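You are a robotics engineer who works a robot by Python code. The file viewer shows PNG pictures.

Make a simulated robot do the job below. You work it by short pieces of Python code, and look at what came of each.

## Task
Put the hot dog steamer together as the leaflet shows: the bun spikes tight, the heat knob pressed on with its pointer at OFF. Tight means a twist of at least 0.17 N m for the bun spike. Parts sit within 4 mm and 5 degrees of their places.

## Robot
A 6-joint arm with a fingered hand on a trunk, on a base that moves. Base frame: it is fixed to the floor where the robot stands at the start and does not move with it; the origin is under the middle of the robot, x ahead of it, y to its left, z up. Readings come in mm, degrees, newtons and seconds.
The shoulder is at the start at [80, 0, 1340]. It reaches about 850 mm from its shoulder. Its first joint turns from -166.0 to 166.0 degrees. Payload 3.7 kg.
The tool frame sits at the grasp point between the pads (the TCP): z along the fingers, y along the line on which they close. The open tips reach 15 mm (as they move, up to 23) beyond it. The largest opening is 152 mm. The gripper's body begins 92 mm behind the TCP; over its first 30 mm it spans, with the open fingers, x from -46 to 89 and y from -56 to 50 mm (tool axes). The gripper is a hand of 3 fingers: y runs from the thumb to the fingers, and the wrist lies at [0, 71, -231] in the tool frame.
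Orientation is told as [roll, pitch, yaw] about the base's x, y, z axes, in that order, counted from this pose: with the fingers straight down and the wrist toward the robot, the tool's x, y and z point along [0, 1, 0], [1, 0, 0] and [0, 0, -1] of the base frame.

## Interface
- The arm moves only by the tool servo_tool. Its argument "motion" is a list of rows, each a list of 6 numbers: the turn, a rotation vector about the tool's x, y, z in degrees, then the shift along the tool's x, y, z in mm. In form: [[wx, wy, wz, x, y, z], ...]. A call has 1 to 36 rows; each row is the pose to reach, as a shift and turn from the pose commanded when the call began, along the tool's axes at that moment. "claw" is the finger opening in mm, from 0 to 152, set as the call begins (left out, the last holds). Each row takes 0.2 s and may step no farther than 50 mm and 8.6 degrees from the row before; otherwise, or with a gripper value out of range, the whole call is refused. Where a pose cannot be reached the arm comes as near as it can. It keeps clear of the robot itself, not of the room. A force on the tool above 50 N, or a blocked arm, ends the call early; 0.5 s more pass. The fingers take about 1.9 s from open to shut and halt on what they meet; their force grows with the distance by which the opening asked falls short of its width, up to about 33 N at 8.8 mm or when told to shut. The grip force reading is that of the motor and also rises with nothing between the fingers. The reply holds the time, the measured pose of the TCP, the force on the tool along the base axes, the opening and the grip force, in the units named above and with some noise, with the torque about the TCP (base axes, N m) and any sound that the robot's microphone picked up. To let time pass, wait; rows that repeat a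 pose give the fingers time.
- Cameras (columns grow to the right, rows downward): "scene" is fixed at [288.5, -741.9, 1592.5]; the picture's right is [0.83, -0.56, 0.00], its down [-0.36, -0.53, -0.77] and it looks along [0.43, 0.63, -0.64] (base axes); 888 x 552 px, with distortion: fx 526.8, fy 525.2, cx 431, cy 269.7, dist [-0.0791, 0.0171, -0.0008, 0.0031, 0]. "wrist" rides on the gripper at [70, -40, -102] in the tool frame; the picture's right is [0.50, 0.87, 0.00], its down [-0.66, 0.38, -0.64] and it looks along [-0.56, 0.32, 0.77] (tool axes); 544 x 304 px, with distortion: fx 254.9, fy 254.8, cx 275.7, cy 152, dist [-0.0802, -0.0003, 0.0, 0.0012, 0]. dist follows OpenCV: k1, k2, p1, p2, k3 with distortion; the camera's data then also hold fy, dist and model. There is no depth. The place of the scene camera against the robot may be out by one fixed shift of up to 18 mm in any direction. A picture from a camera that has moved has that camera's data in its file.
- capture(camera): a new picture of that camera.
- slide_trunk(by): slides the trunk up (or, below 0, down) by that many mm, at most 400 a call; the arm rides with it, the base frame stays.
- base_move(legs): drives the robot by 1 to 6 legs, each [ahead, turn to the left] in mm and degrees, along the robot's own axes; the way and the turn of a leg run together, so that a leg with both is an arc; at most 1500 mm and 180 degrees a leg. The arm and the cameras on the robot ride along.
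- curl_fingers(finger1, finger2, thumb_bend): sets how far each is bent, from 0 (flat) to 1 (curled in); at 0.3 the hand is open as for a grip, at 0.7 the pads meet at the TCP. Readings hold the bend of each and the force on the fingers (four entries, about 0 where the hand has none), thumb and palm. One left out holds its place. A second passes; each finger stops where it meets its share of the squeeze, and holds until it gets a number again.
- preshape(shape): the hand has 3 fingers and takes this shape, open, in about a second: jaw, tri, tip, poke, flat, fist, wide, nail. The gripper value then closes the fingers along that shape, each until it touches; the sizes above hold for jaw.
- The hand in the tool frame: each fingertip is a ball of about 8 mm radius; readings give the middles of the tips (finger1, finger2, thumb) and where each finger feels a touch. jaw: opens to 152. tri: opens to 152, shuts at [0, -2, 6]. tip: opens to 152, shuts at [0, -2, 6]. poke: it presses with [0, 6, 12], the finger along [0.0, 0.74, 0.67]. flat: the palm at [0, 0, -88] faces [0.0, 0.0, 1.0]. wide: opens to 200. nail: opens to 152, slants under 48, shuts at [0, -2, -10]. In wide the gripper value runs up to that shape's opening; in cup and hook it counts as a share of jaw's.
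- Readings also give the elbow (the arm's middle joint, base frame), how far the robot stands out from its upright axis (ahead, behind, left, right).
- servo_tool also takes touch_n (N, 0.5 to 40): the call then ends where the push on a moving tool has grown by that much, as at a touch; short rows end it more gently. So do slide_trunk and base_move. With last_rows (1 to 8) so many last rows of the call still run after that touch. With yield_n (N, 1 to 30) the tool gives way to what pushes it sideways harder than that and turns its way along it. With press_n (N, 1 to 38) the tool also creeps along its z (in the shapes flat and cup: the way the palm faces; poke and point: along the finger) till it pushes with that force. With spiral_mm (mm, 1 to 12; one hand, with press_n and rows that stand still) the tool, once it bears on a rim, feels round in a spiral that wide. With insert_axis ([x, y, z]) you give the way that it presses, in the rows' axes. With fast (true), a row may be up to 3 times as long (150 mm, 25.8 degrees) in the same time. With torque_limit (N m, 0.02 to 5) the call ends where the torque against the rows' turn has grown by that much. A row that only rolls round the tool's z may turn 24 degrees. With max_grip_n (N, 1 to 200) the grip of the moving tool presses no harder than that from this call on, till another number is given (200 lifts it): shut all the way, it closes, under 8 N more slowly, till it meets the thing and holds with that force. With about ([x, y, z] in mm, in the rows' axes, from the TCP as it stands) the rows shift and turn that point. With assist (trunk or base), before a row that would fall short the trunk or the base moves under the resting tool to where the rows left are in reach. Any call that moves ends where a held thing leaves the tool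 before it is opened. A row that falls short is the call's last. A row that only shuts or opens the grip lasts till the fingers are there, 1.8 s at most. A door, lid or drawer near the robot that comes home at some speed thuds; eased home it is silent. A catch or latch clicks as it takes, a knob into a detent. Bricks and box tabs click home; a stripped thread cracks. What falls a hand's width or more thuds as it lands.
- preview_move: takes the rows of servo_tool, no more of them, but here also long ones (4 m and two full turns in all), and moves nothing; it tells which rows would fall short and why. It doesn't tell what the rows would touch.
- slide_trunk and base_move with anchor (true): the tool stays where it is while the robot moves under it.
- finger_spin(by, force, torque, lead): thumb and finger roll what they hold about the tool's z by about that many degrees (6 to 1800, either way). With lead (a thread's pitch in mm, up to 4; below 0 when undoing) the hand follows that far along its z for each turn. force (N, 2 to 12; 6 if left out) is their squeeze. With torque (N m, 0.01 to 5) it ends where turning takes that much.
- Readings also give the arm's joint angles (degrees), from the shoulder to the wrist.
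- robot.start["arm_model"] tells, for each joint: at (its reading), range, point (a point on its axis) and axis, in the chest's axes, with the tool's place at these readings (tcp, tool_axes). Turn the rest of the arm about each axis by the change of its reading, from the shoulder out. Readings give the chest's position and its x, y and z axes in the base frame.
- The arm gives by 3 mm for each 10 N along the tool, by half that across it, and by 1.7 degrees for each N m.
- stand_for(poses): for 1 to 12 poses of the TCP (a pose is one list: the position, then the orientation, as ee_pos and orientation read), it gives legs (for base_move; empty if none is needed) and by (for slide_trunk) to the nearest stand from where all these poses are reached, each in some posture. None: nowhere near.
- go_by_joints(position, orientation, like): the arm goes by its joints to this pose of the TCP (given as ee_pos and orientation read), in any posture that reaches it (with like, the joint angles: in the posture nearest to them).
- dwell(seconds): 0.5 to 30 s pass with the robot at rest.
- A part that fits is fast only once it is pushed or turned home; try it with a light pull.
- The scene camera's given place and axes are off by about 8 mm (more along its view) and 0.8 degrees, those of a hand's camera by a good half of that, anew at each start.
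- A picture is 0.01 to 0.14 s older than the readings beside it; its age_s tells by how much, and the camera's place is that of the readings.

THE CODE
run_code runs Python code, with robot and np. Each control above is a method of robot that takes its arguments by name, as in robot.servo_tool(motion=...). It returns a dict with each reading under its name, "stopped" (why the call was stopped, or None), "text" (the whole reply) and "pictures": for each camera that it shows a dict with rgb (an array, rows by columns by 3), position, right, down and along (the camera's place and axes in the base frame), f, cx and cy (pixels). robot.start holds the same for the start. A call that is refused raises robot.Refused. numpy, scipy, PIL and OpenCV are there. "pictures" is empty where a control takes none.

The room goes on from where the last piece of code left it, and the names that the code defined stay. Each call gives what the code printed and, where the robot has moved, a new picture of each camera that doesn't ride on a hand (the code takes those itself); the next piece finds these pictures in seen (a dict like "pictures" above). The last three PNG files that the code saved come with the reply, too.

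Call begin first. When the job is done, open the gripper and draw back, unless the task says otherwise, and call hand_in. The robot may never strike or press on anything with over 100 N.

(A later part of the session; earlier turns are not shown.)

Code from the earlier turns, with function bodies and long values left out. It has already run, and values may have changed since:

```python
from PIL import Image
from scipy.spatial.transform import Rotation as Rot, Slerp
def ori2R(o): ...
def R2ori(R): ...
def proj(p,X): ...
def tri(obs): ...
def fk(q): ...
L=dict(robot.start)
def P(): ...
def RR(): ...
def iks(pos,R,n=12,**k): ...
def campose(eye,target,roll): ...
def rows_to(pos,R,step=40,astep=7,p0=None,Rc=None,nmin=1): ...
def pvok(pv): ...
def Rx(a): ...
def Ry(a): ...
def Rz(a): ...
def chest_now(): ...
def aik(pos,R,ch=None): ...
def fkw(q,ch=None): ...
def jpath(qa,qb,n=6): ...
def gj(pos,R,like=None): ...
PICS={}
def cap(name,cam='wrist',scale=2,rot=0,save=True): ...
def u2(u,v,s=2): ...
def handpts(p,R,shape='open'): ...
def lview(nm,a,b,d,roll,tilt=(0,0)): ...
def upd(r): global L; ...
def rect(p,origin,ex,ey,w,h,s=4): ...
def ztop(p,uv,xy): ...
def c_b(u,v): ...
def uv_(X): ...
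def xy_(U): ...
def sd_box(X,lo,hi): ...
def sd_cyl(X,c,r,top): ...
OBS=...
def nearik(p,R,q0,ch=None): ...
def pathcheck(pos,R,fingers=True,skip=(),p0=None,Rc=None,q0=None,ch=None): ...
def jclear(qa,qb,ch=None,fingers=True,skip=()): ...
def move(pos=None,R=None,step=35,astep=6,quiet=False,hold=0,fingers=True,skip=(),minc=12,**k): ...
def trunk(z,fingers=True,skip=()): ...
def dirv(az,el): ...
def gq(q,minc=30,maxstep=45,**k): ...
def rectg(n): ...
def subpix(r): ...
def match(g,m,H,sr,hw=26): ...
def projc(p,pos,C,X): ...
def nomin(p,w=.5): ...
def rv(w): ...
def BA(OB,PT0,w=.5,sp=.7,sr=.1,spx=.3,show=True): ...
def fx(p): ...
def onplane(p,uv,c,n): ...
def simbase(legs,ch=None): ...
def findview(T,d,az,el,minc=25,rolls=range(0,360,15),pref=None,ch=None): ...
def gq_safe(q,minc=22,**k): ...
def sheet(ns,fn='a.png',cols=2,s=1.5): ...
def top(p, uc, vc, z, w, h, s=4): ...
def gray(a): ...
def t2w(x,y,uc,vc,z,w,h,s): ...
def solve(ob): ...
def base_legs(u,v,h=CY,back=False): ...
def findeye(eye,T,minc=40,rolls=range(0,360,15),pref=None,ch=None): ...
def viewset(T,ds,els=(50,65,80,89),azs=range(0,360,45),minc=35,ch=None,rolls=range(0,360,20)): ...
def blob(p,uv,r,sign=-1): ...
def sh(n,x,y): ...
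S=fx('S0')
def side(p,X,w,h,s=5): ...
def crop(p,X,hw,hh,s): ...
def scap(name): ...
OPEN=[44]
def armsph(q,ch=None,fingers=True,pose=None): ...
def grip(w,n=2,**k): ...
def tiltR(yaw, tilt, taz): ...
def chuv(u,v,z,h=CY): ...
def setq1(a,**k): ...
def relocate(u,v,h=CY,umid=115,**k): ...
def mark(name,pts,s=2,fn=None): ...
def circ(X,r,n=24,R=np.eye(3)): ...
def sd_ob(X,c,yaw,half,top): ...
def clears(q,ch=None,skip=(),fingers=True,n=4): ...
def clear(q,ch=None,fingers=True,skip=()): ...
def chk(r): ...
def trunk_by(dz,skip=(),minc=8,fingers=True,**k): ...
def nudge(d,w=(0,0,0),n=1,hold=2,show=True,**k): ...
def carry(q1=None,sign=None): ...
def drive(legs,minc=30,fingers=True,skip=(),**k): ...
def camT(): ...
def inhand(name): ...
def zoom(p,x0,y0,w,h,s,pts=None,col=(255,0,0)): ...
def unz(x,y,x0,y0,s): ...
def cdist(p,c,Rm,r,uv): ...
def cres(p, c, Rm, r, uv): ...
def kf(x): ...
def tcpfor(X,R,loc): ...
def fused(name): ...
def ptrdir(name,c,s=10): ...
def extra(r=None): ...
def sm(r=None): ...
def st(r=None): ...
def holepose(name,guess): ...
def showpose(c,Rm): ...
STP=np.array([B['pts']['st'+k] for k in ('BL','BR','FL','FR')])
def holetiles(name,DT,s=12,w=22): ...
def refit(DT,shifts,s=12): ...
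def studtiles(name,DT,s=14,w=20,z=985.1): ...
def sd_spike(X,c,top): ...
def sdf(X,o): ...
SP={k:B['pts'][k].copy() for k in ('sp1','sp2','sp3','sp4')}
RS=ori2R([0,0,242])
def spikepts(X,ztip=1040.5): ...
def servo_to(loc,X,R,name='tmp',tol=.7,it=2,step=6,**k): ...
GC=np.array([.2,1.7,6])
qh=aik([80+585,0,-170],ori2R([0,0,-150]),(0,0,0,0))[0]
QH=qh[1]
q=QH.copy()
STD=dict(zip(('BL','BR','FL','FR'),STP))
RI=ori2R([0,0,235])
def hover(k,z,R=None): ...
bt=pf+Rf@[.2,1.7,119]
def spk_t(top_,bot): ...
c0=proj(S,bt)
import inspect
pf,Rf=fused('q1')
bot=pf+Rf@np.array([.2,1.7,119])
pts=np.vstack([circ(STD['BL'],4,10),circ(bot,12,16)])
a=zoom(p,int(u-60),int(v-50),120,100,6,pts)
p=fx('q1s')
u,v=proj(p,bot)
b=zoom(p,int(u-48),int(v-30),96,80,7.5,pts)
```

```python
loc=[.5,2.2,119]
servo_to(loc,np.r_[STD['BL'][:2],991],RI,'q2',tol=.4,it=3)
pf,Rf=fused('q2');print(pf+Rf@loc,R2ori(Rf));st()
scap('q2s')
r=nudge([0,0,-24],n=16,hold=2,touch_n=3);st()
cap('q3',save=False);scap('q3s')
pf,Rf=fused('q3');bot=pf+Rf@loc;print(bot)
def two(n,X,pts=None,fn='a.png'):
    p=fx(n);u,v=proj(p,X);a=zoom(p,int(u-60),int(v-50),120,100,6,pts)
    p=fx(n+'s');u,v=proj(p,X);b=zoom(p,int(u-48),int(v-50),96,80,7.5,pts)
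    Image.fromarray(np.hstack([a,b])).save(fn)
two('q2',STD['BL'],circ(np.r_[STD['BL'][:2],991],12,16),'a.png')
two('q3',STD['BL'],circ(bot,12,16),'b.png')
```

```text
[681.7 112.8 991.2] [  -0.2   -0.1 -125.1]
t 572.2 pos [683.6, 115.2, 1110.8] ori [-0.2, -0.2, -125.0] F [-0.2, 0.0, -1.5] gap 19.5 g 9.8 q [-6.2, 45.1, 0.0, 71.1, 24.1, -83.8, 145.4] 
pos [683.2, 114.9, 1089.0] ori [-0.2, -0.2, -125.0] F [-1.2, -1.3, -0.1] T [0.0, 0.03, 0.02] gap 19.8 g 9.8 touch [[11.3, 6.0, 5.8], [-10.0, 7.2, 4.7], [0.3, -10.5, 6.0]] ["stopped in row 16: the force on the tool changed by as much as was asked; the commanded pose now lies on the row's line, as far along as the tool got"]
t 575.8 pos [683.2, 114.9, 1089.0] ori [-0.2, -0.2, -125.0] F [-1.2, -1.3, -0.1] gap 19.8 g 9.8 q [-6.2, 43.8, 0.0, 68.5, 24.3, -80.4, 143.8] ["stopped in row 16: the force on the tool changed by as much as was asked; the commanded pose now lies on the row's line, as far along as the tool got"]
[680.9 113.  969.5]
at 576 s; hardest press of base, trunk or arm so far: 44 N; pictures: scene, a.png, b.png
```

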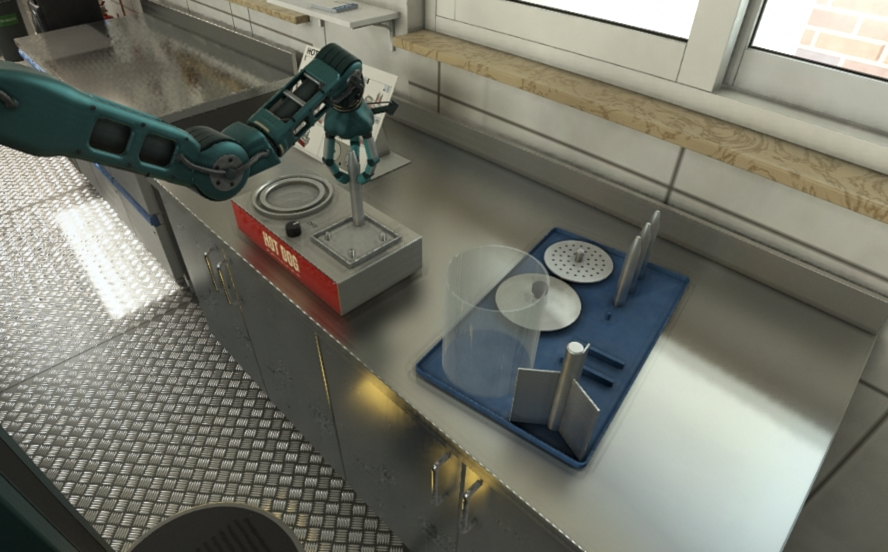

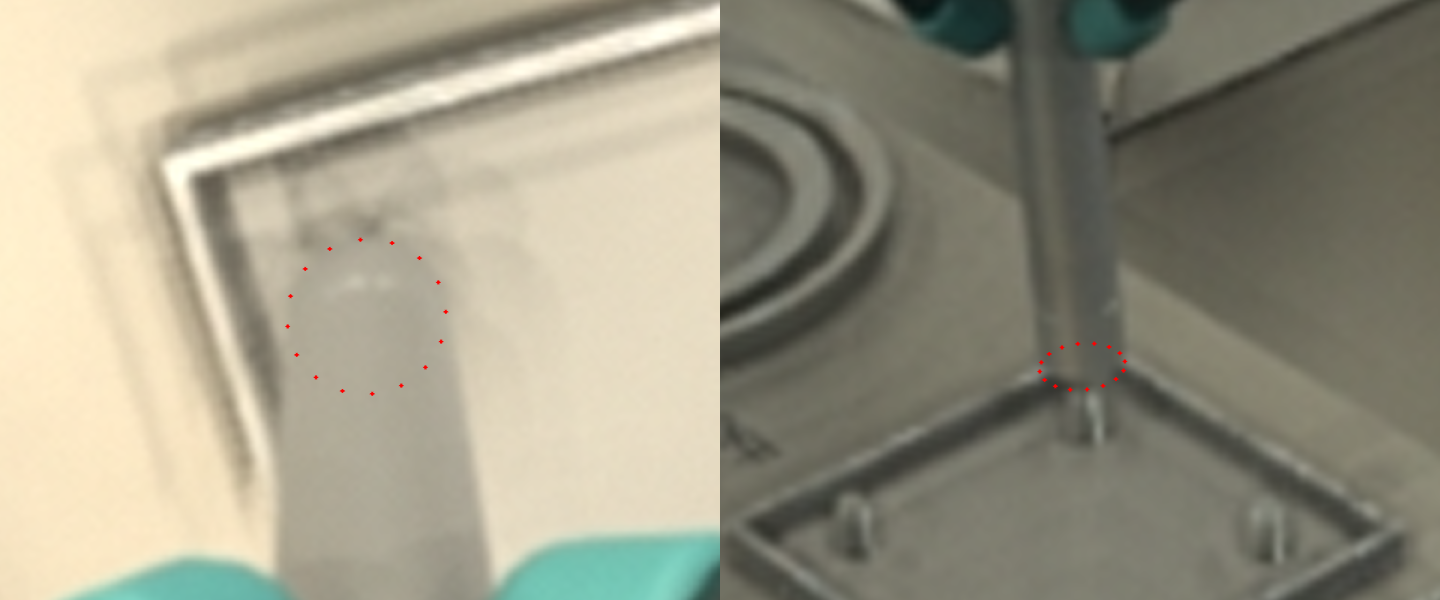

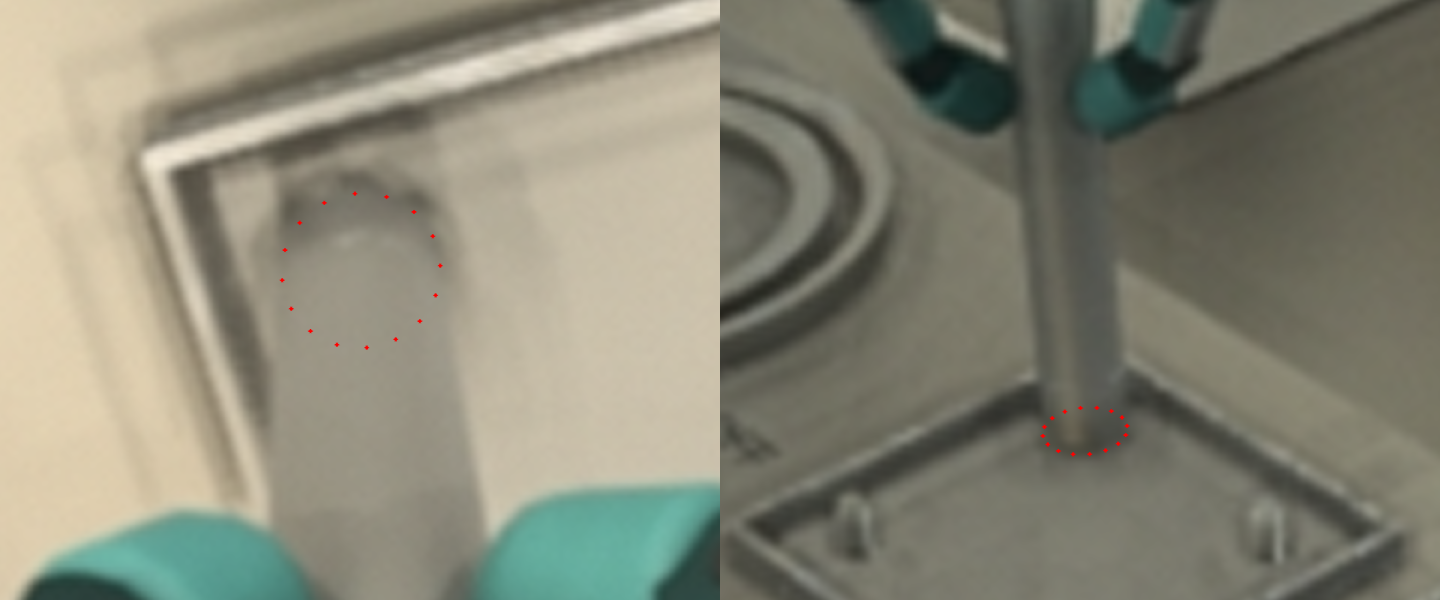

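```python
r=upd(robot.dwell(seconds=1));print(r['mean force'] if 'mean force' in r else r['wrist_force'],r['wrist_torque'],r['ee_pos'])
r=upd(robot.servo_tool(motion=[[0]*6]*8,press_n=3));sm(r);print(r.get('mean force'))
cap('q4',save=False);scap('q4s');pf,Rf=fused('q4');bot=pf+Rf@loc;print(bot)
two('q4',STD['BL'],circ(bot,12,16),'b.png')
```

```text
[-1.64, -1.76, -0.72] [0.01, -0.03, 0.01] [683.2, 114.9, 1089.1]
pos [683.2, 114.9, 1088.8] ori [-0.1, -0.1, -125.0] F [-2.19, -2.33, 0.97] T [-0.01, 0.03, -0.02] gap 19.9 g 10.0 touch [[10.5, 6.4, 5.9], [-10.4, 6.8, 5.0], [0.1, -10.5, 6.0]] 
[-2.19, -2.33, 0.97]
[681.7 113.  970.1]
at 579 s; hardest press of base, trunk or arm so far: 44 N; pictures: scene, b.png
```

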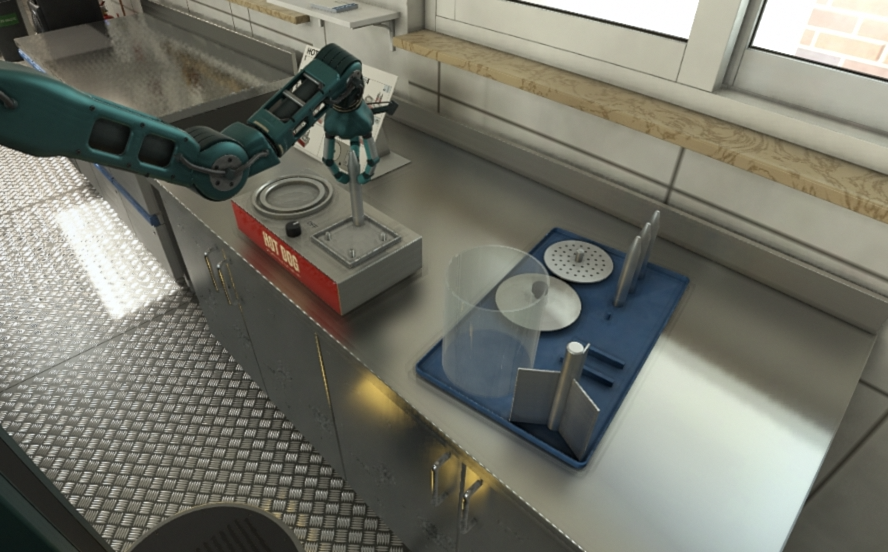

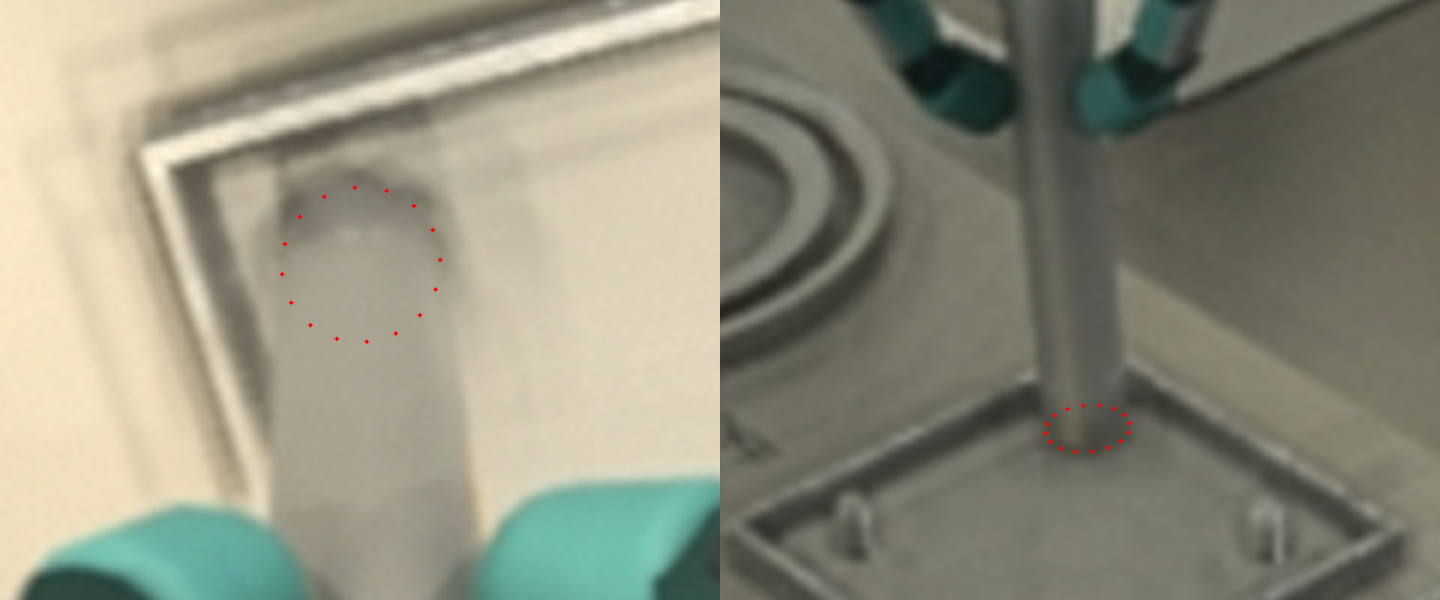

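```python
r=nudge([-.9,-1.0,0],hold=3);print(r.get('mean force'))
r=upd(robot.finger_spin(by=360,force=8,torque=0.1,lead=1.25));print(r['text'])
cap('q5',save=False);scap('q5s');pf,Rf=fused('q5');bot=pf+Rf@loc;print(bot)
two('q5',STD['BL'],circ(np.r_[STD['BL'][:2],968.3],12,16),'b.png')
```

```text
pos [683.0, 114.7, 1088.8] ori [-0.1, -0.1, -125.0] F [-0.81, -0.77, 2.41] T [-0.03, 0.0, 0.01] gap 19.9 g 9.9 touch [[10.6, 6.5, 5.9], [-9.5, 7.7, 5.0], [-0.3, -10.7, 5.8]] 
[-0.81, -0.77, 2.41]
t: 643.8
ee_pos: [683.1, 114.1, 1084.1]
orientation: [-0.9, -0.3, -126.1]
wrist_force: [0.9, 0.5, 0.0]
mean force: [-0.38, -0.1, 0.01]
wrist_torque: [-0.02, 0.02, 0.02]
finger_gap: 29.8
grasp_force: 0.0
shape: tip
bend: [0.62, 0.62, 0.62]
finger forces: [0.0, 0.1, 0.0, 0.1, 0.1, 0.0]
fingertips: [[20.7, 11.7, 7.0], [-19.3, 12.0, 6.0], [-0.2, -23.5, 6.1]]
joint angles: [-6.1, 43.8, 0.0, 67.7, 24.2, -79.7, 144.5]
elbow: [397.0, -14.0, 1253.8]
trunk travel left (down, up): [-835.0, 5.0]
robot x, y, heading: [65.0, -100.5, 9.9]
stands out: [751.0, 268.0, 304.0, 304.0]
chest position: [66.4, -96.9, 1474.7]
chest axes: [[0.9861, 0.1661, -0.0001], [-0.1661, 0.9861, 0.0], [0.0001, 0.0001, 1.0]]
hardest press of base, trunk or arm so far: 44 N
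fingers rolled: 280.0
strokes: 9
[679.7 112.6 965.2]
at 644 s; hardest press of base, trunk or arm so far: 44 N; pictures: scene, b.png
```

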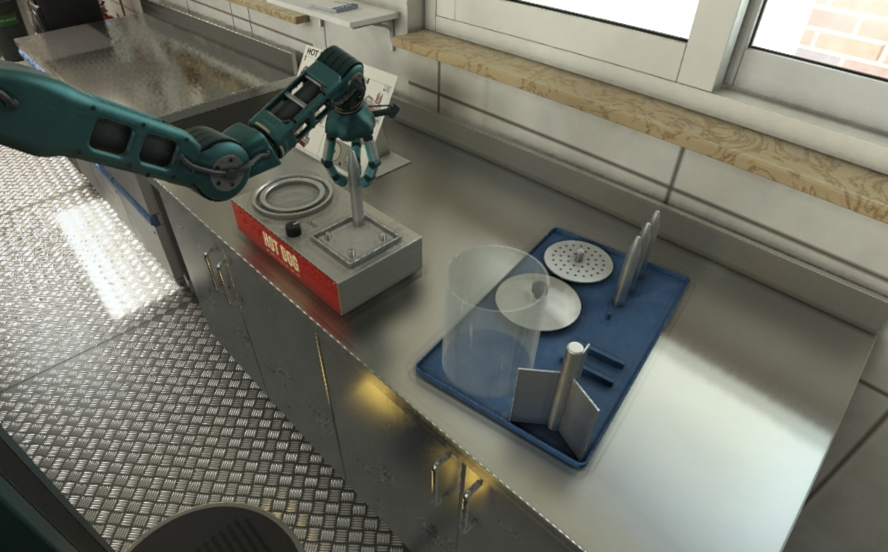

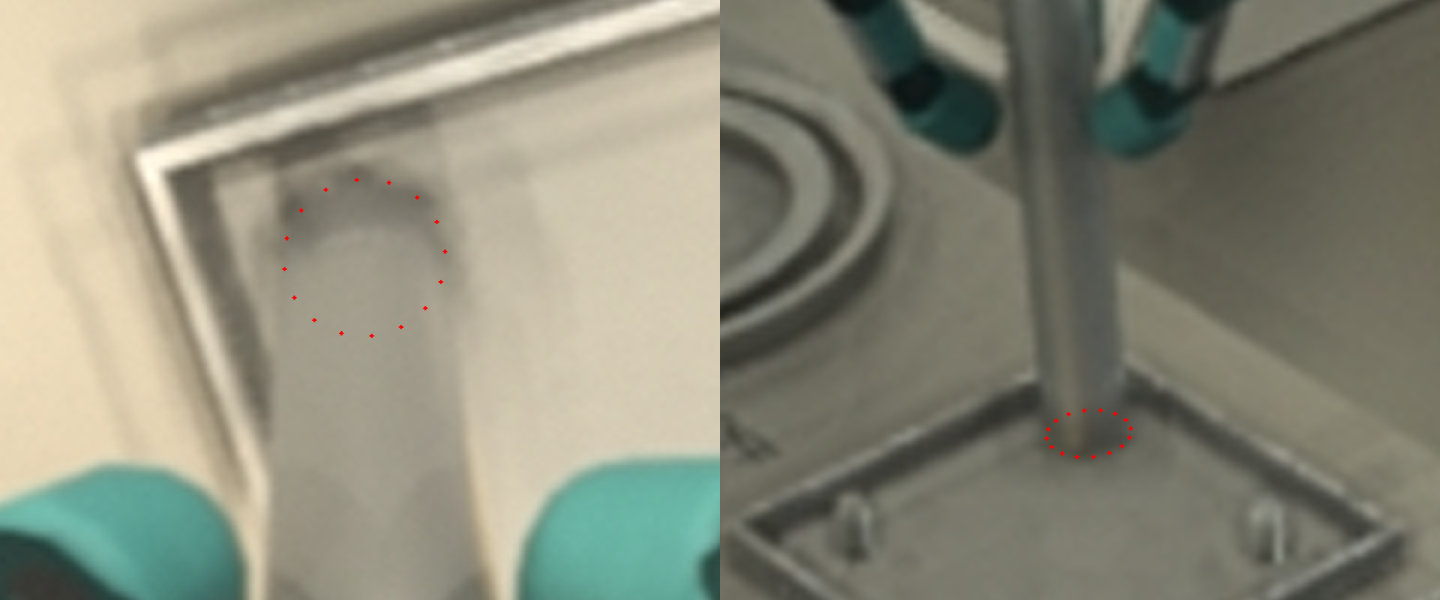

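```python
import time; print(r['stopped'])
def short(r): print(r['t'],r['ee_pos'],r['orientation'],r['stopped'],[l for l in extra(r)])
t0=time.time()
r=upd(robot.finger_spin(by=720,force=8,torque=0.1,lead=1.25));short(r);print(time.time()-t0)
cap('q6',save=False);scap('q6s')
X=np.r_[STD['BL'][:2],1136]
ims=[crop(n,X,14,18,14) for n in ('q4s','q5s','q6s')];ims2=[crop(n,np.r_[X[:2],969],14,18,14) for n in ('q4s','q5s','q6s')]
Image.fromarray(np.vstack([np.hstack(ims),np.hstack(ims2)])).save('a.png')
```

```text
None
708.6 [682.5, 114.1, 1079.9] [-1.5, 0.2, -126.5] None ['fingers rolled: 280.0', 'strokes: 9']
73.25878357887268
at 709 s; hardest press of base, trunk or arm so far: 44 N; pictures: scene, a.png
```

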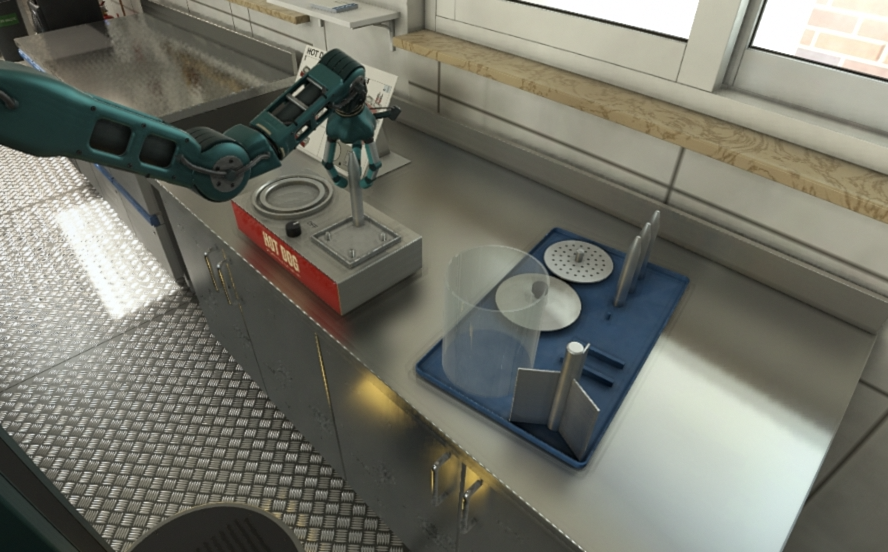

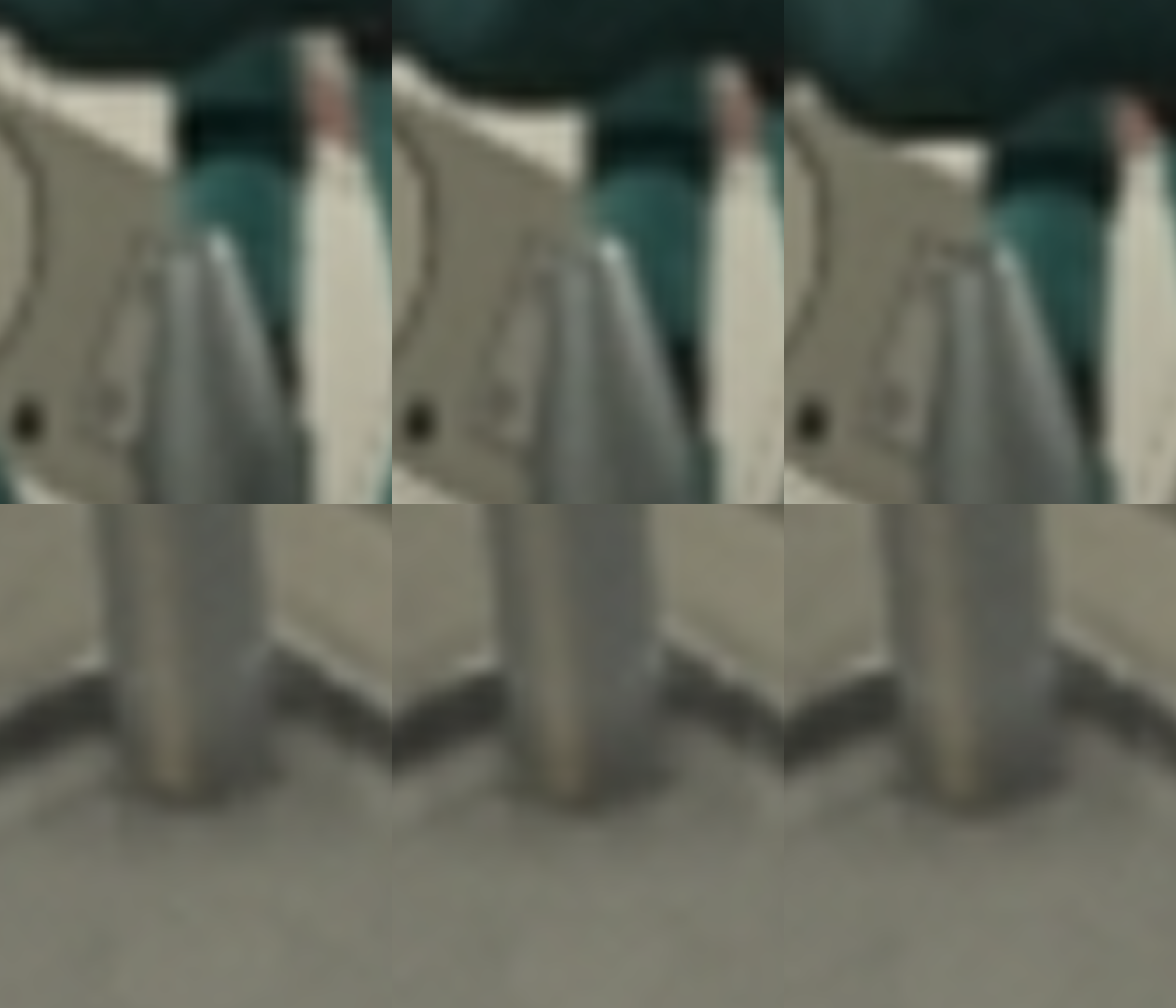

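```python
def recentre(k,z=1086,R=None):
    R=RI if R is None else R
    servo_to([.2,1.7,6],np.r_[STD[k][:2],z-6],R,'tmp',tol=.5,it=2)
recentre('BL');st()
r=upd(robot.finger_spin(by=720,force=8,torque=0.1,lead=1.25));short(r)
cap('q7',save=False);scap('q7s')
ims=[crop(n,X,14,18,14) for n in ('q4s','q6s','q7s')];ims2=[crop(n,np.r_[X[:2],969],14,18,14) for n in ('q4s','q6s','q7s')]
Image.fromarray(np.vstack([np.hstack(ims),np.hstack(ims2)])).save('a.png')
```

```text
t 710.0 pos [683.2, 114.1, 1086.8] ori [0.1, -0.2, -125.0] F [-0.1, 0.2, 0.5] gap 29.0 g 0.0 q [-6.2, 43.8, 0.0, 68.1, 24.2, -80.1, 143.3] 
775.2 [682.3, 113.4, 1081.3] [-1.0, -0.4, -125.6] None ['fingers rolled: 280.0', 'strokes: 9']
at 775 s; hardest press of base, trunk or arm so far: 44 N; pictures: scene, a.png
```

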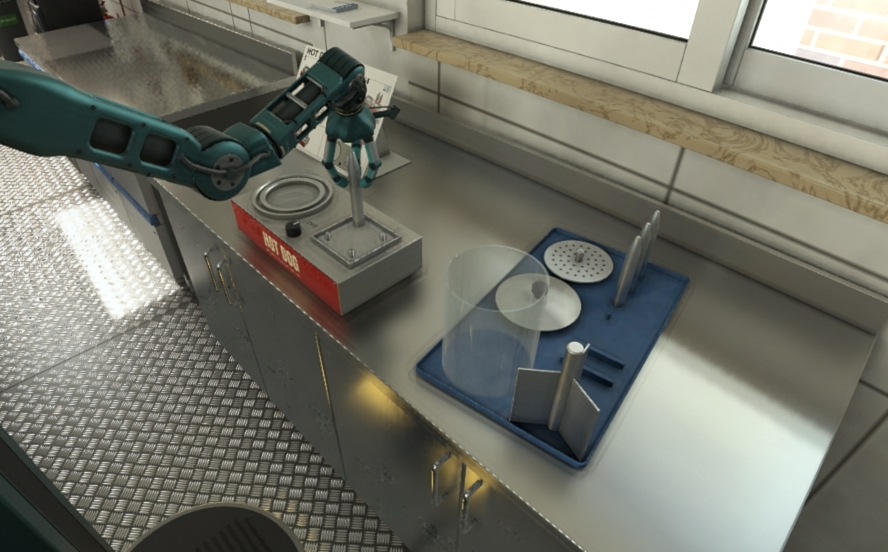

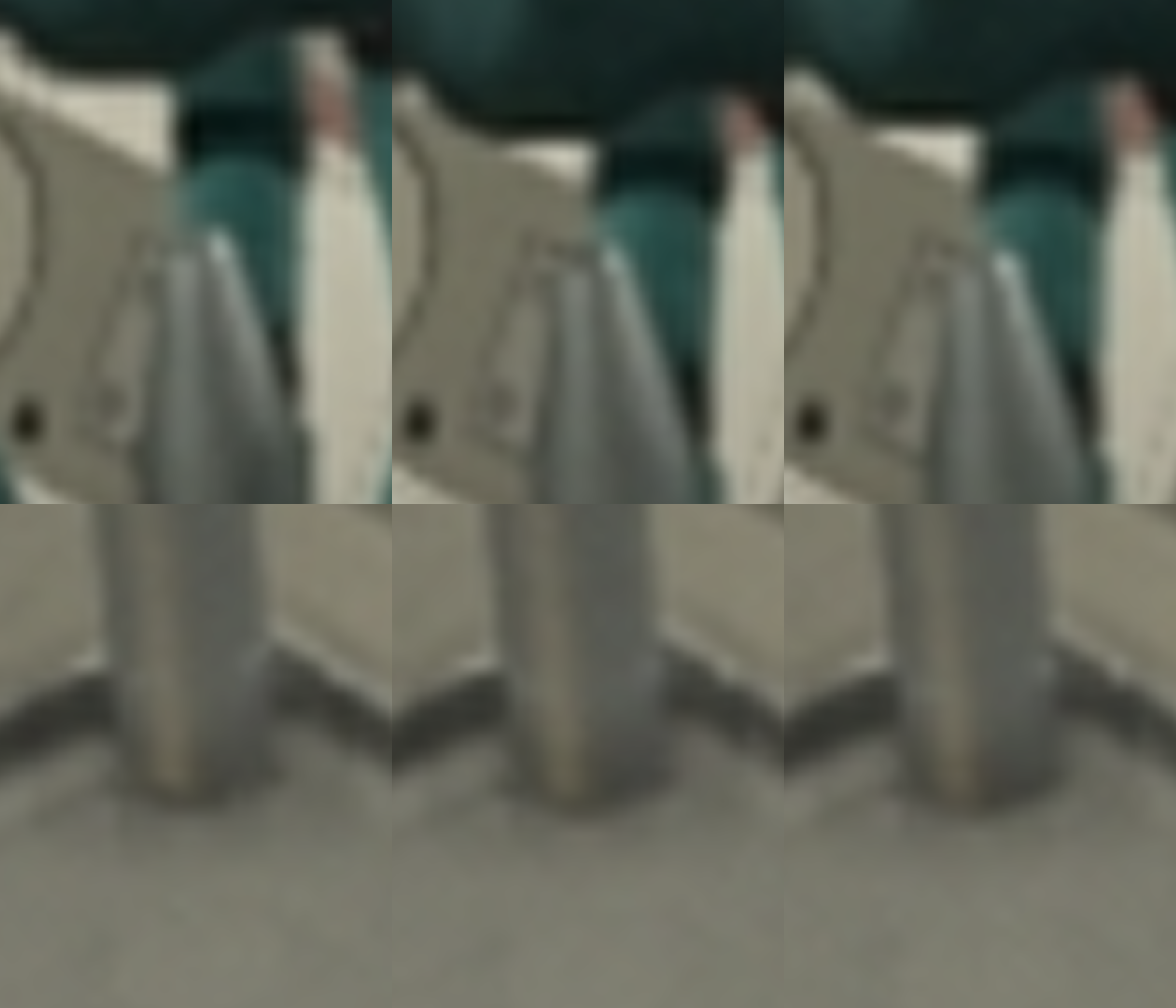

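```python
def tq(n=5):
    T=[];F=[]
    for i in range(n):
        r=upd(robot.dwell(seconds=.5));T.append(r['wrist_torque']);F.append(r.get('mean force',r['wrist_force']))
    return np.round(np.mean(T,0),3),np.round(np.mean(F,0),2),np.round(np.std(T,0)[2],3)
recentre('BL',1088,ori2R([0,0,250]));st();print(L["joints allow a turn about the tool's z of"])
print('free',tq(8))
grip(0,3,max_grip_n=10);r=grip(0,3,max_grip_n=25);sm(r);print(r['finger forces'],r['fingertips'],tq())
for i in range(5):
    r=upd(robot.servo_tool(motion=[[0,0,2,0,0,0],[0,0,4,0,0,0],[0,0,4,0,0,0]],about=[.2,1.7,6],torque_limit=.2));T=tq(4);print(r['orientation'],r['stopped'],T,r['fingertips'])
    if T[0][2]>.22: break
```

```text
t 777.6 pos [683.3, 114.7, 1087.8] ori [-0.3, -0.1, -109.9] F [-0.4, 0.0, -0.8] gap 29.0 g 0.0 q [-4.8, 46.5, 0.0, 62.9, 32.3, -85.2, 128.7] 
[40.0, -50.0]
free (array([-0.,  0.,  0.]), array([-0. , -0.1,  0.1]), np.float64(0.016))
pos [682.7, 113.8, 1087.4] ori [-0.3, -0.2, -109.9] F [-0.22, -0.29, 0.19] T [-0.02, -0.04, -0.02] gap 21.7 g 17.0 touch [[11.1, 6.0, 5.3], [-10.5, 7.4, 5.2], [-0.6, -10.7, 4.7]] 
[14.9, 13.9, 0.0, 0.0, 13.7, 0.1] [[14.2, 9.6, 5.5], [-15.0, 8.5, 5.1], [0.0, -16.0, 5.9]] (array([-0., -0., -0.]), array([-0.5, -0.3,  0. ]), np.float64(0.02))
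[-0.2, -0.2, -114.1] None (array([-0., -0.,  0.]), array([-0.6, -0.2,  0. ]), np.float64(0.026)) [[14.2, 9.6, 5.5], [-15.0, 8.5, 5.1], [0.0, -16.0, 5.9]]
[-0.3, 0.0, -118.3] None (array([ 0., -0.,  0.]), array([-1.1, -0.7, -0.2]), np.float64(0.019)) [[14.2, 9.6, 5.5], [-15.0, 8.5, 5.1], [0.0, -16.0, 5.9]]
[0.0, 0.1, -122.0] None (array([-0.,  0.,  0.]), array([-0.9, -0.3,  0.2]), np.float64(0.01)) [[14.2, 9.6, 5.5], [-15.0, 8.5, 5.1], [0.0, -16.0, 5.9]]
[0.0, -0.1, -125.7] None (array([0., 0., 0.]), array([-1.3, -0.7, -0.2]), np.float64(0.015)) [[14.2, 9.6, 5.5], [-15.0, 8.5, 5.1], [0.0, -16.0, 5.9]]
[-0.1, -0.1, -129.8] None (array([ 0., -0.,  0.]), array([-1.7, -0.5, -0.5]), np.float64(0.023)) [[14.2, 9.6, 5.5], [-15.0, 8.5, 5.1], [0.0, -16.0, 5.9]]
at 802 s; hardest press of base, trunk or arm so far: 44 N; pictures: scene
```

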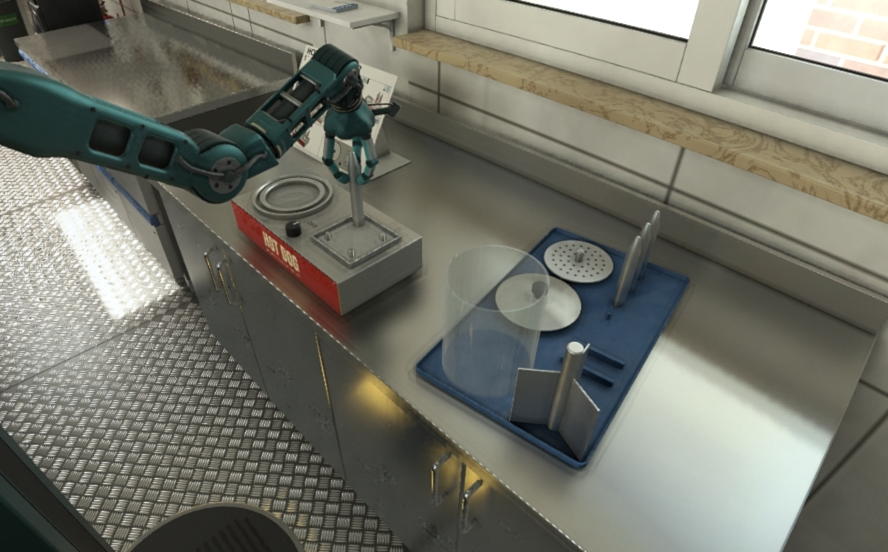

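```python
def tq(n=5):
    T=[];F=[]
    for i in range(n):
        r=upd(robot.dwell(seconds=.5));T.append(r['wrist_torque']);F.append(r.get('mean force',r['wrist_force']))
    return float(np.round(np.mean(T,0)[2],3)),np.round(np.mean(F,0),1).tolist()
print(tq(6))
def yawnow(): return L['orientation'][2]%360
def turn_rows(a,step=8,hold=1):
    n=int(np.ceil(abs(a)/step));rows=[[0,0,a*i/n,0,0,0] for i in range(1,n+1)];return rows+[rows[-1]]*hold
def stroke(k,y0,y1,z=1088,lim=.12,step=6,gf=20):
    grip(34,3)
    R0=ori2R([0,0,y0]);chk(move(tcpfor(np.r_[STD[k][:2],z-6],R0,GC),R0,step=6,astep=8,hold=2,quiet=True,skip=SK))
    recentre(k,z,R0)
    grip(0,3,max_grip_n=gf);r=grip(0,2);f0=r['wrist_force']
    r=upd(robot.servo_tool(motion=turn_rows(y0-y1,step),about=list(GC),torque_limit=lim));s=r['stopped'];y=yawnow()
    T=tq(3);print('turned',round(y0-y,1),'T',T,'F0',f0,'g',L['grasp_force'],s);return s,y0-y,T
SK=()
print(GC)
for y in (280,270,215):
    R0=ori2R([0,0,y]);print(y,robot.preview_move(motion=rows_to(tcpfor(np.r_[STD['BL'][:2],1082],R0,GC),R0,10,8))['text'][-200:])
```

```text
(0.012, [-1.6, -0.5, -0.6])
[0.2 1.7 6. ]
280 with assist the robot looks for a place from which the rows are in reach)
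fingertips at the last pose, as now bent (base frame): [[691.0, 128.0, 1084.0], [691.0, 98.0, 1084.0], [666.0, 113.0, 1084.0]]
270 ith assist the robot looks for a place from which the rows are in reach)
fingertips at the last pose, as now bent (base frame): [[691.0, 130.0, 1084.0], [691.0, 100.0, 1084.0], [666.0, 115.0, 1084.0]]
215 with assist the robot looks for a place from which the rows are in reach)
fingertips at the last pose, as now bent (base frame): [[689.0, 129.0, 1084.0], [689.0, 99.0, 1084.0], [664.0, 114.0, 1084.0]]
at 805 s; hardest press of base, trunk or arm so far: 44 N; pictures: scene
```

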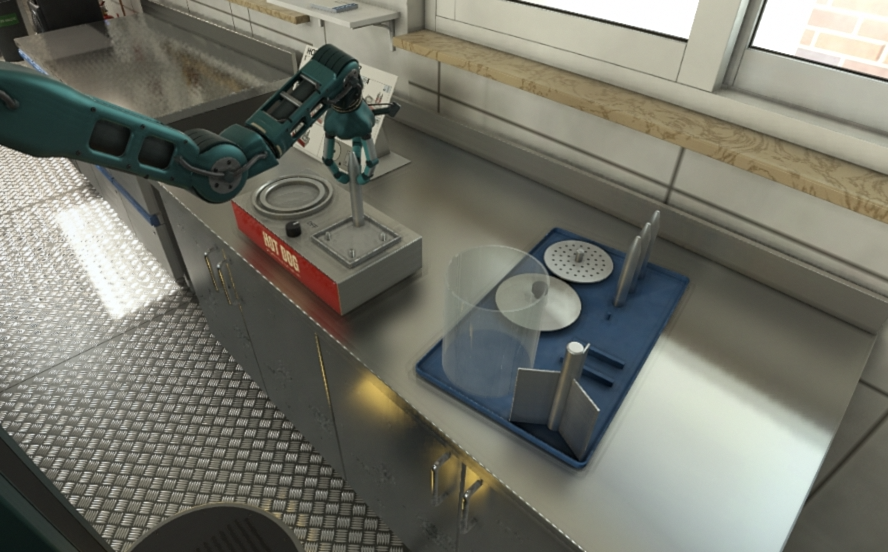

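```python
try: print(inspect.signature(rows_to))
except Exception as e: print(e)
for a in (-50,-40,-30,10,20):
    print(a,robot.preview_move(motion=turn_rows(a))['text'][:420],'\n')
st()
```

```text
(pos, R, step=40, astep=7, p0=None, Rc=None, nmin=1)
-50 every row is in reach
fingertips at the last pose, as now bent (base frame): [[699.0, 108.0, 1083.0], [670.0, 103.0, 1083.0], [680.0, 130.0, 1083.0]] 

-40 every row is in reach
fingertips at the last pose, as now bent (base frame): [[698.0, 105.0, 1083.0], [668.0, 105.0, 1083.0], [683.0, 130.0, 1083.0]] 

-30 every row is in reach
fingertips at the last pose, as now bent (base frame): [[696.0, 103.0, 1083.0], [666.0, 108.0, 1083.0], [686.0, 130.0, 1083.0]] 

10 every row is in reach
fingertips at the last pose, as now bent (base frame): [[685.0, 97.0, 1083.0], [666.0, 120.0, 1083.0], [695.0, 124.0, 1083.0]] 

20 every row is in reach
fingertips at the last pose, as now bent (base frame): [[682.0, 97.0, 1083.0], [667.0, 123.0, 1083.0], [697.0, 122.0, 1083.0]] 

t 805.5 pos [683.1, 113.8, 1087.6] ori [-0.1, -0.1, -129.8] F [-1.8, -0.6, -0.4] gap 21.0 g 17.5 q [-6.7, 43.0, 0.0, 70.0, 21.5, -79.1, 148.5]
at 805 s; hardest press of base, trunk or arm so far: 44 N; pictures: scene
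```

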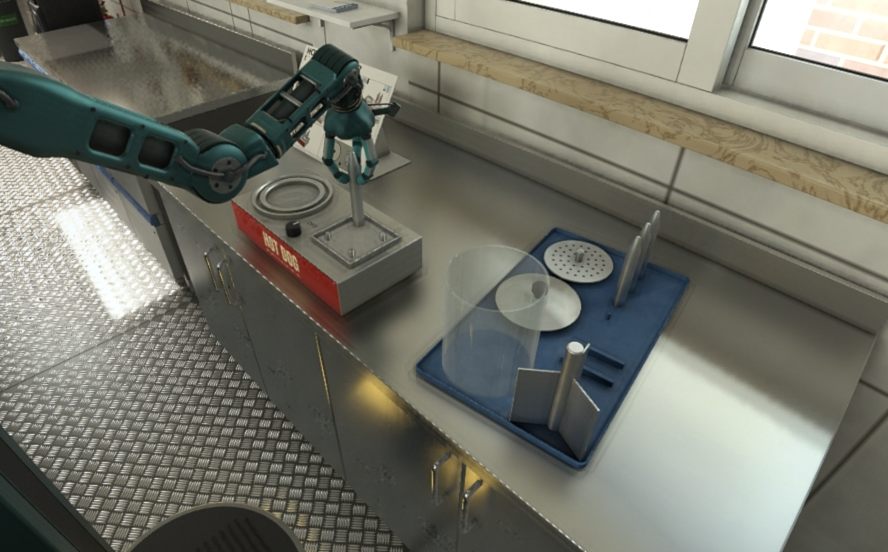

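```python
import types,dis
use={}
def gl(co):
    s={i.argval for i in dis.get_instructions(co) if i.opname=='LOAD_GLOBAL'}
    for c in co.co_consts:
        if isinstance(c,types.CodeType): s|=gl(c)
    return s
for n,f_ in list(globals().items()):
    if isinstance(f_,types.FunctionType) and f_.__globals__ is globals():
        for g_ in gl(f_.__code__):
            if g_ in globals() and not isinstance(globals()[g_],(types.FunctionType,types.ModuleType,type)): use.setdefault(g_,[]).append(n)
print({k:v[:4] for k,v in use.items()})
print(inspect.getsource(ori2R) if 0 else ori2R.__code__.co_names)
R0=np.array([[0,1,0],[1,0,0],[0,0,-1.]])
print(R2ori(RI),R2ori(RR()),L['orientation']);print(np.round(ori2R([0,0,235])-RI,4))
```

```text
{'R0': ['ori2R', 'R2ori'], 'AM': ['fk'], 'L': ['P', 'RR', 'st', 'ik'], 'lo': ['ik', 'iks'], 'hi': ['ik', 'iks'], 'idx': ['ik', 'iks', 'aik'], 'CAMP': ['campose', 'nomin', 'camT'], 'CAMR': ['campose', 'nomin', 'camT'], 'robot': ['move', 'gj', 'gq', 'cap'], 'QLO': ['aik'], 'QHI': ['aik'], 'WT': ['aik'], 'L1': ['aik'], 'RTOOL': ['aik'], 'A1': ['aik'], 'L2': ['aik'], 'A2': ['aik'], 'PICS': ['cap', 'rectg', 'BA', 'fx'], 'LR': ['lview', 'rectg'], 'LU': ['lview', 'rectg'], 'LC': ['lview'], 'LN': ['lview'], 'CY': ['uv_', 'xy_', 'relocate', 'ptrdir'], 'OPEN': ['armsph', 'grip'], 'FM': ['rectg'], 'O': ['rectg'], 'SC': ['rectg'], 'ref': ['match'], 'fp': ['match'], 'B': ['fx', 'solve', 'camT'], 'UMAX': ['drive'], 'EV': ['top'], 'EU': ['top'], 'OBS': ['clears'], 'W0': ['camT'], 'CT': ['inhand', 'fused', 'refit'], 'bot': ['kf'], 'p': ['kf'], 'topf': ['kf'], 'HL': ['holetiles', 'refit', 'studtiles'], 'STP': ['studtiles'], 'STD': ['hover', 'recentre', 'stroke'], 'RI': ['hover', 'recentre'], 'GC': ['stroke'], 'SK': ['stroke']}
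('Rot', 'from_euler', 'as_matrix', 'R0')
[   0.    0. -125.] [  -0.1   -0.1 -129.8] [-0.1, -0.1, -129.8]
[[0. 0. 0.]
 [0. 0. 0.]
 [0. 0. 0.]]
at 805 s; hardest press of base, trunk or arm so far: 44 N; pictures: none, as the robot has not moved
```

```python
for i in range(5):
    s,a,T=stroke('BL',275,215)
    if s or T[0]>.1: break
st()
```

```text
turned 60.1 T (0.017, [0.8, 2.0, -0.1]) F0 [-0.1, 0.0, -0.6] g 14.2 None
turned 59.7 T (0.03, [-3.3, 0.9, -0.0]) F0 [0.2, 0.4, 0.0] g 19.8 None
turned 59.9 T (0.02, [-3.5, -0.1, 0.2]) F0 [-1.0, 0.1, 1.2] g 19.6 None
turned 59.7 T (0.027, [1.8, -1.8, 0.1]) F0 [1.5, 0.9, -0.6] g 20.3 None
turned 49.9 T (0.033, [-1.2, 0.1, -0.0]) F0 [-1.0, -1.1, -0.6] g 13.9 stopped in row 9: the torque grew by the amount asked; the commanded pose is now the measured one
t 864.0 pos [682.1, 115.7, 1086.8] ori [0.1, -0.1, -135.0] F [-1.1, 0.4, 0.6] gap 20.3 g 13.9 q [-7.4, 42.2, 0.0, 71.3, 17.9, -77.7, 153.8]
at 864 s; hardest press of base, trunk or arm so far: 44 N; pictures: scene
```

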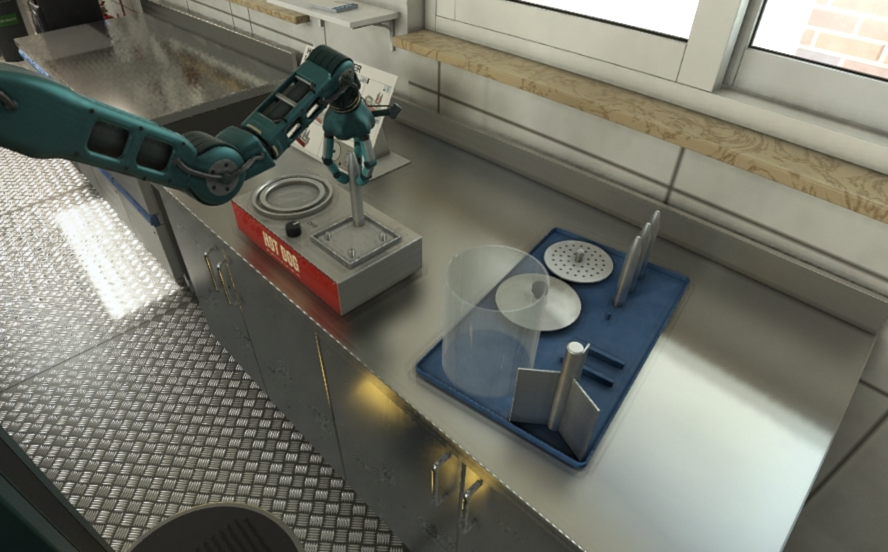

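```python
def regrip(k,y0,z=1088,gf=25):
    grip(34,3)
    Ra=ori2R([0,0,y0]);chk(move(tcpfor(np.r_[STD[k][:2],z-6],Ra,GC),Ra,step=6,astep=8,hold=2,quiet=True,skip=SK))
    recentre(k,z,Ra)
    grip(0,3,max_grip_n=gf);return grip(0,4)
def tighten(goal=.225,da=2,nmax=16):
    for i in range(nmax):
        r=upd(robot.servo_tool(motion=[[0,0,da/2,0,0,0],[0,0,da,0,0,0],[0,0,da,0,0,0]],about=list(GC)));T=tq(4)
        print(round(yawnow(),1),T,L['grasp_force'],L['finger forces'],extra(r))
        if T[0]>goal: break
r=regrip('BL',255);sm(r);print(tq())
tighten(nmax=10)
```

```text
pos [682.4, 115.2, 1086.6] ori [-0.3, -0.2, -104.8] F [0.87, -1.57, -0.16] T [0.0, -0.02, 0.03] gap 19.7 g 17.0 touch [[10.7, 7.7, 6.1], [-10.5, 5.7, 5.7], [0.0, -11.3, 5.4]] 
(0.018, [0.6, -1.6, -0.1])
253.3 (0.108, [0.8, -1.7, 0.0]) 24.9 [23.0, 22.5, 0.0, 0.0, 19.7, 0.1] []
251.6 (0.155, [-1.7, -0.7, -0.2]) 24.6 [23.2, 23.3, 0.0, 0.0, 19.4, 0.0] []
249.3 (0.165, [-1.9, -1.0, -0.1]) 25.3 [24.1, 24.2, 0.0, 0.1, 19.7, 0.1] []
247.5 (0.16, [-1.6, -1.0, 0.1]) 25.0 [24.0, 24.1, 0.1, 0.0, 19.3, 0.0] []
245.6 (0.178, [-1.7, -0.5, -0.0]) 25.1 [23.8, 23.7, 0.1, 0.0, 18.9, 0.0] []
243.3 (0.162, [-2.5, -1.8, -0.1]) 25.0 [24.0, 23.8, 0.0, 0.1, 17.9, 0.0] []
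241.4 (0.188, [-2.0, -0.9, -0.1]) 25.4 [23.8, 23.1, 0.0, 0.1, 18.8, 0.0] []
239.4 (0.2, [-1.8, -0.9, -0.1]) 24.5 [23.5, 23.0, 0.0, 0.0, 18.8, 0.1] []
237.4 (0.208, [-2.7, -2.5, 0.0]) 25.2 [23.6, 22.7, 0.0, 0.1, 17.5, 0.1] []
235.5 (0.208, [-2.0, -0.9, -0.0]) 24.7 [23.0, 22.5, 0.0, 0.0, 18.0, 0.0] []
at 905 s; hardest press of base, trunk or arm so far: 44 N; pictures: scene
```

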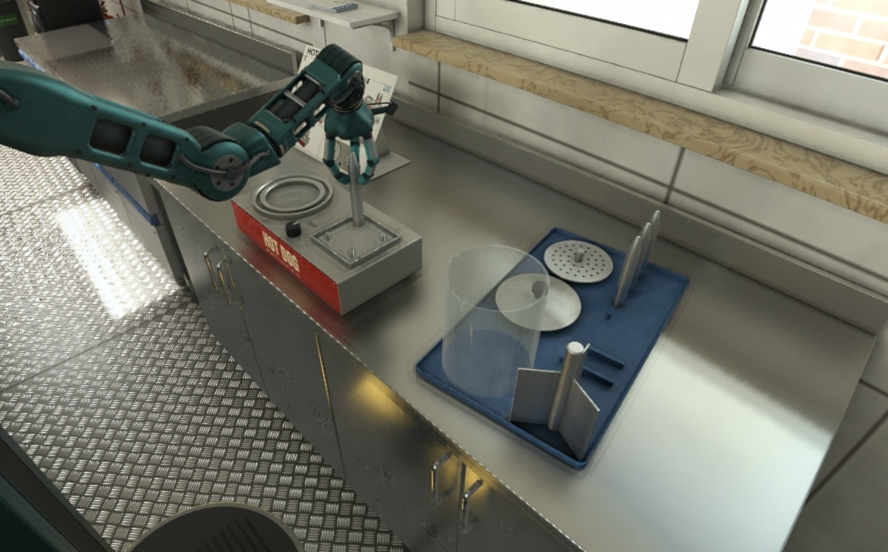

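```python
tighten(goal=.245,da=3,nmax=5);print(tq(8))
```

```text
232.8 (0.245, [-2.6, -2.1, -0.0]) 25.3 [23.3, 22.2, 0.1, 0.0, 17.7, 0.0] []
229.6 (0.268, [-3.1, -1.8, -0.2]) 25.4 [23.0, 22.2, 0.1, 0.1, 17.5, 0.0] []
(0.238, [-3.1, -2.0, 0.0])
at 916 s; hardest press of base, trunk or arm so far: 44 N; pictures: scene
```

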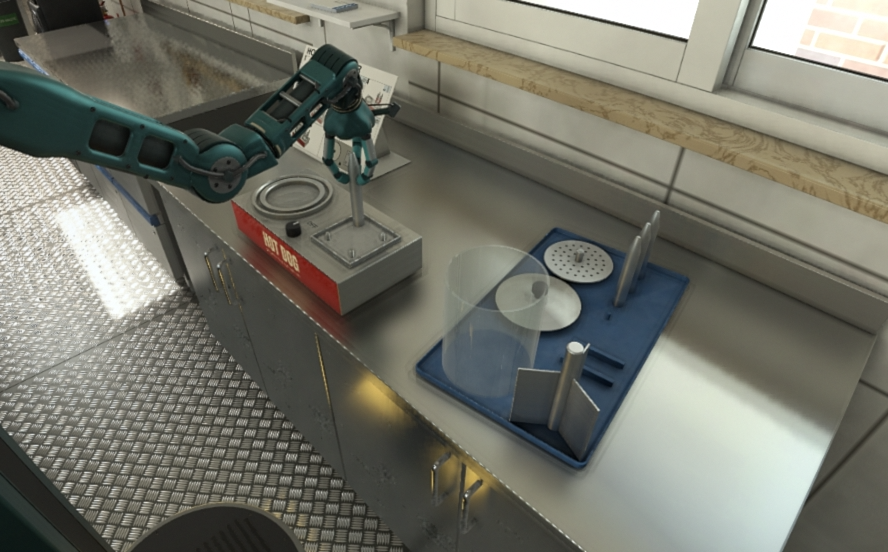

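```python
r=grip(36,4);print(tq(4))
chk(nudge([0,0,95],n=8,hold=2))
print(OBS['sp2'],OBS['studs'],QH,RS if 'RS' in globals() else None,R2ori(RS),SP)
OBS['iBL']=('s',STD['BL'][:2],1136.)
cap('q8',save=False);scap('q8s')
pts=spikepts(STD['BL'],1135.5)
mark('q8',pts,2,'b.png')
p=fx('q8s');u,v=proj(p,np.r_[STD['BL'][:2],1050]);Image.fromarray(zoom(p,int(u-70),int(v-60),140,130,7,pts)).save('a.png')
```

```text
(-0.012, [-0.2, 0.1, 0.0])
pos [682.5, 115.1, 1182.4] ori [-0.1, -0.2, -130.6] F [-0.03, 0.0, 0.23] T [0.04, 0.04, -0.01] gap 35.8 g 0.1 touch None 
('s', array([1035.8, -314.3, 1040.5]), 1041) ('o', array([649.3,  66.9, 985.1]), 9.5, (67, 67), 986) [   3.9   65.2    0.    73.    21.5 -102.5  157.7] [[ 0.9 -0.5  0. ]
 [-0.5 -0.9  0. ]
 [ 0.   0.  -1. ]] [   0.    0. -118.] {'sp1': array([ 983.7, -331.3, 1040.4]), 'sp2': array([1035.8, -314.3, 1040.5]), 'sp3': array([1088.7, -296.9, 1040.4]), 'sp4': array([1142. , -278.9, 1039.2])}
at 922 s; hardest press of base, trunk or arm so far: 44 N; pictures: scene, b.png, a.png
```

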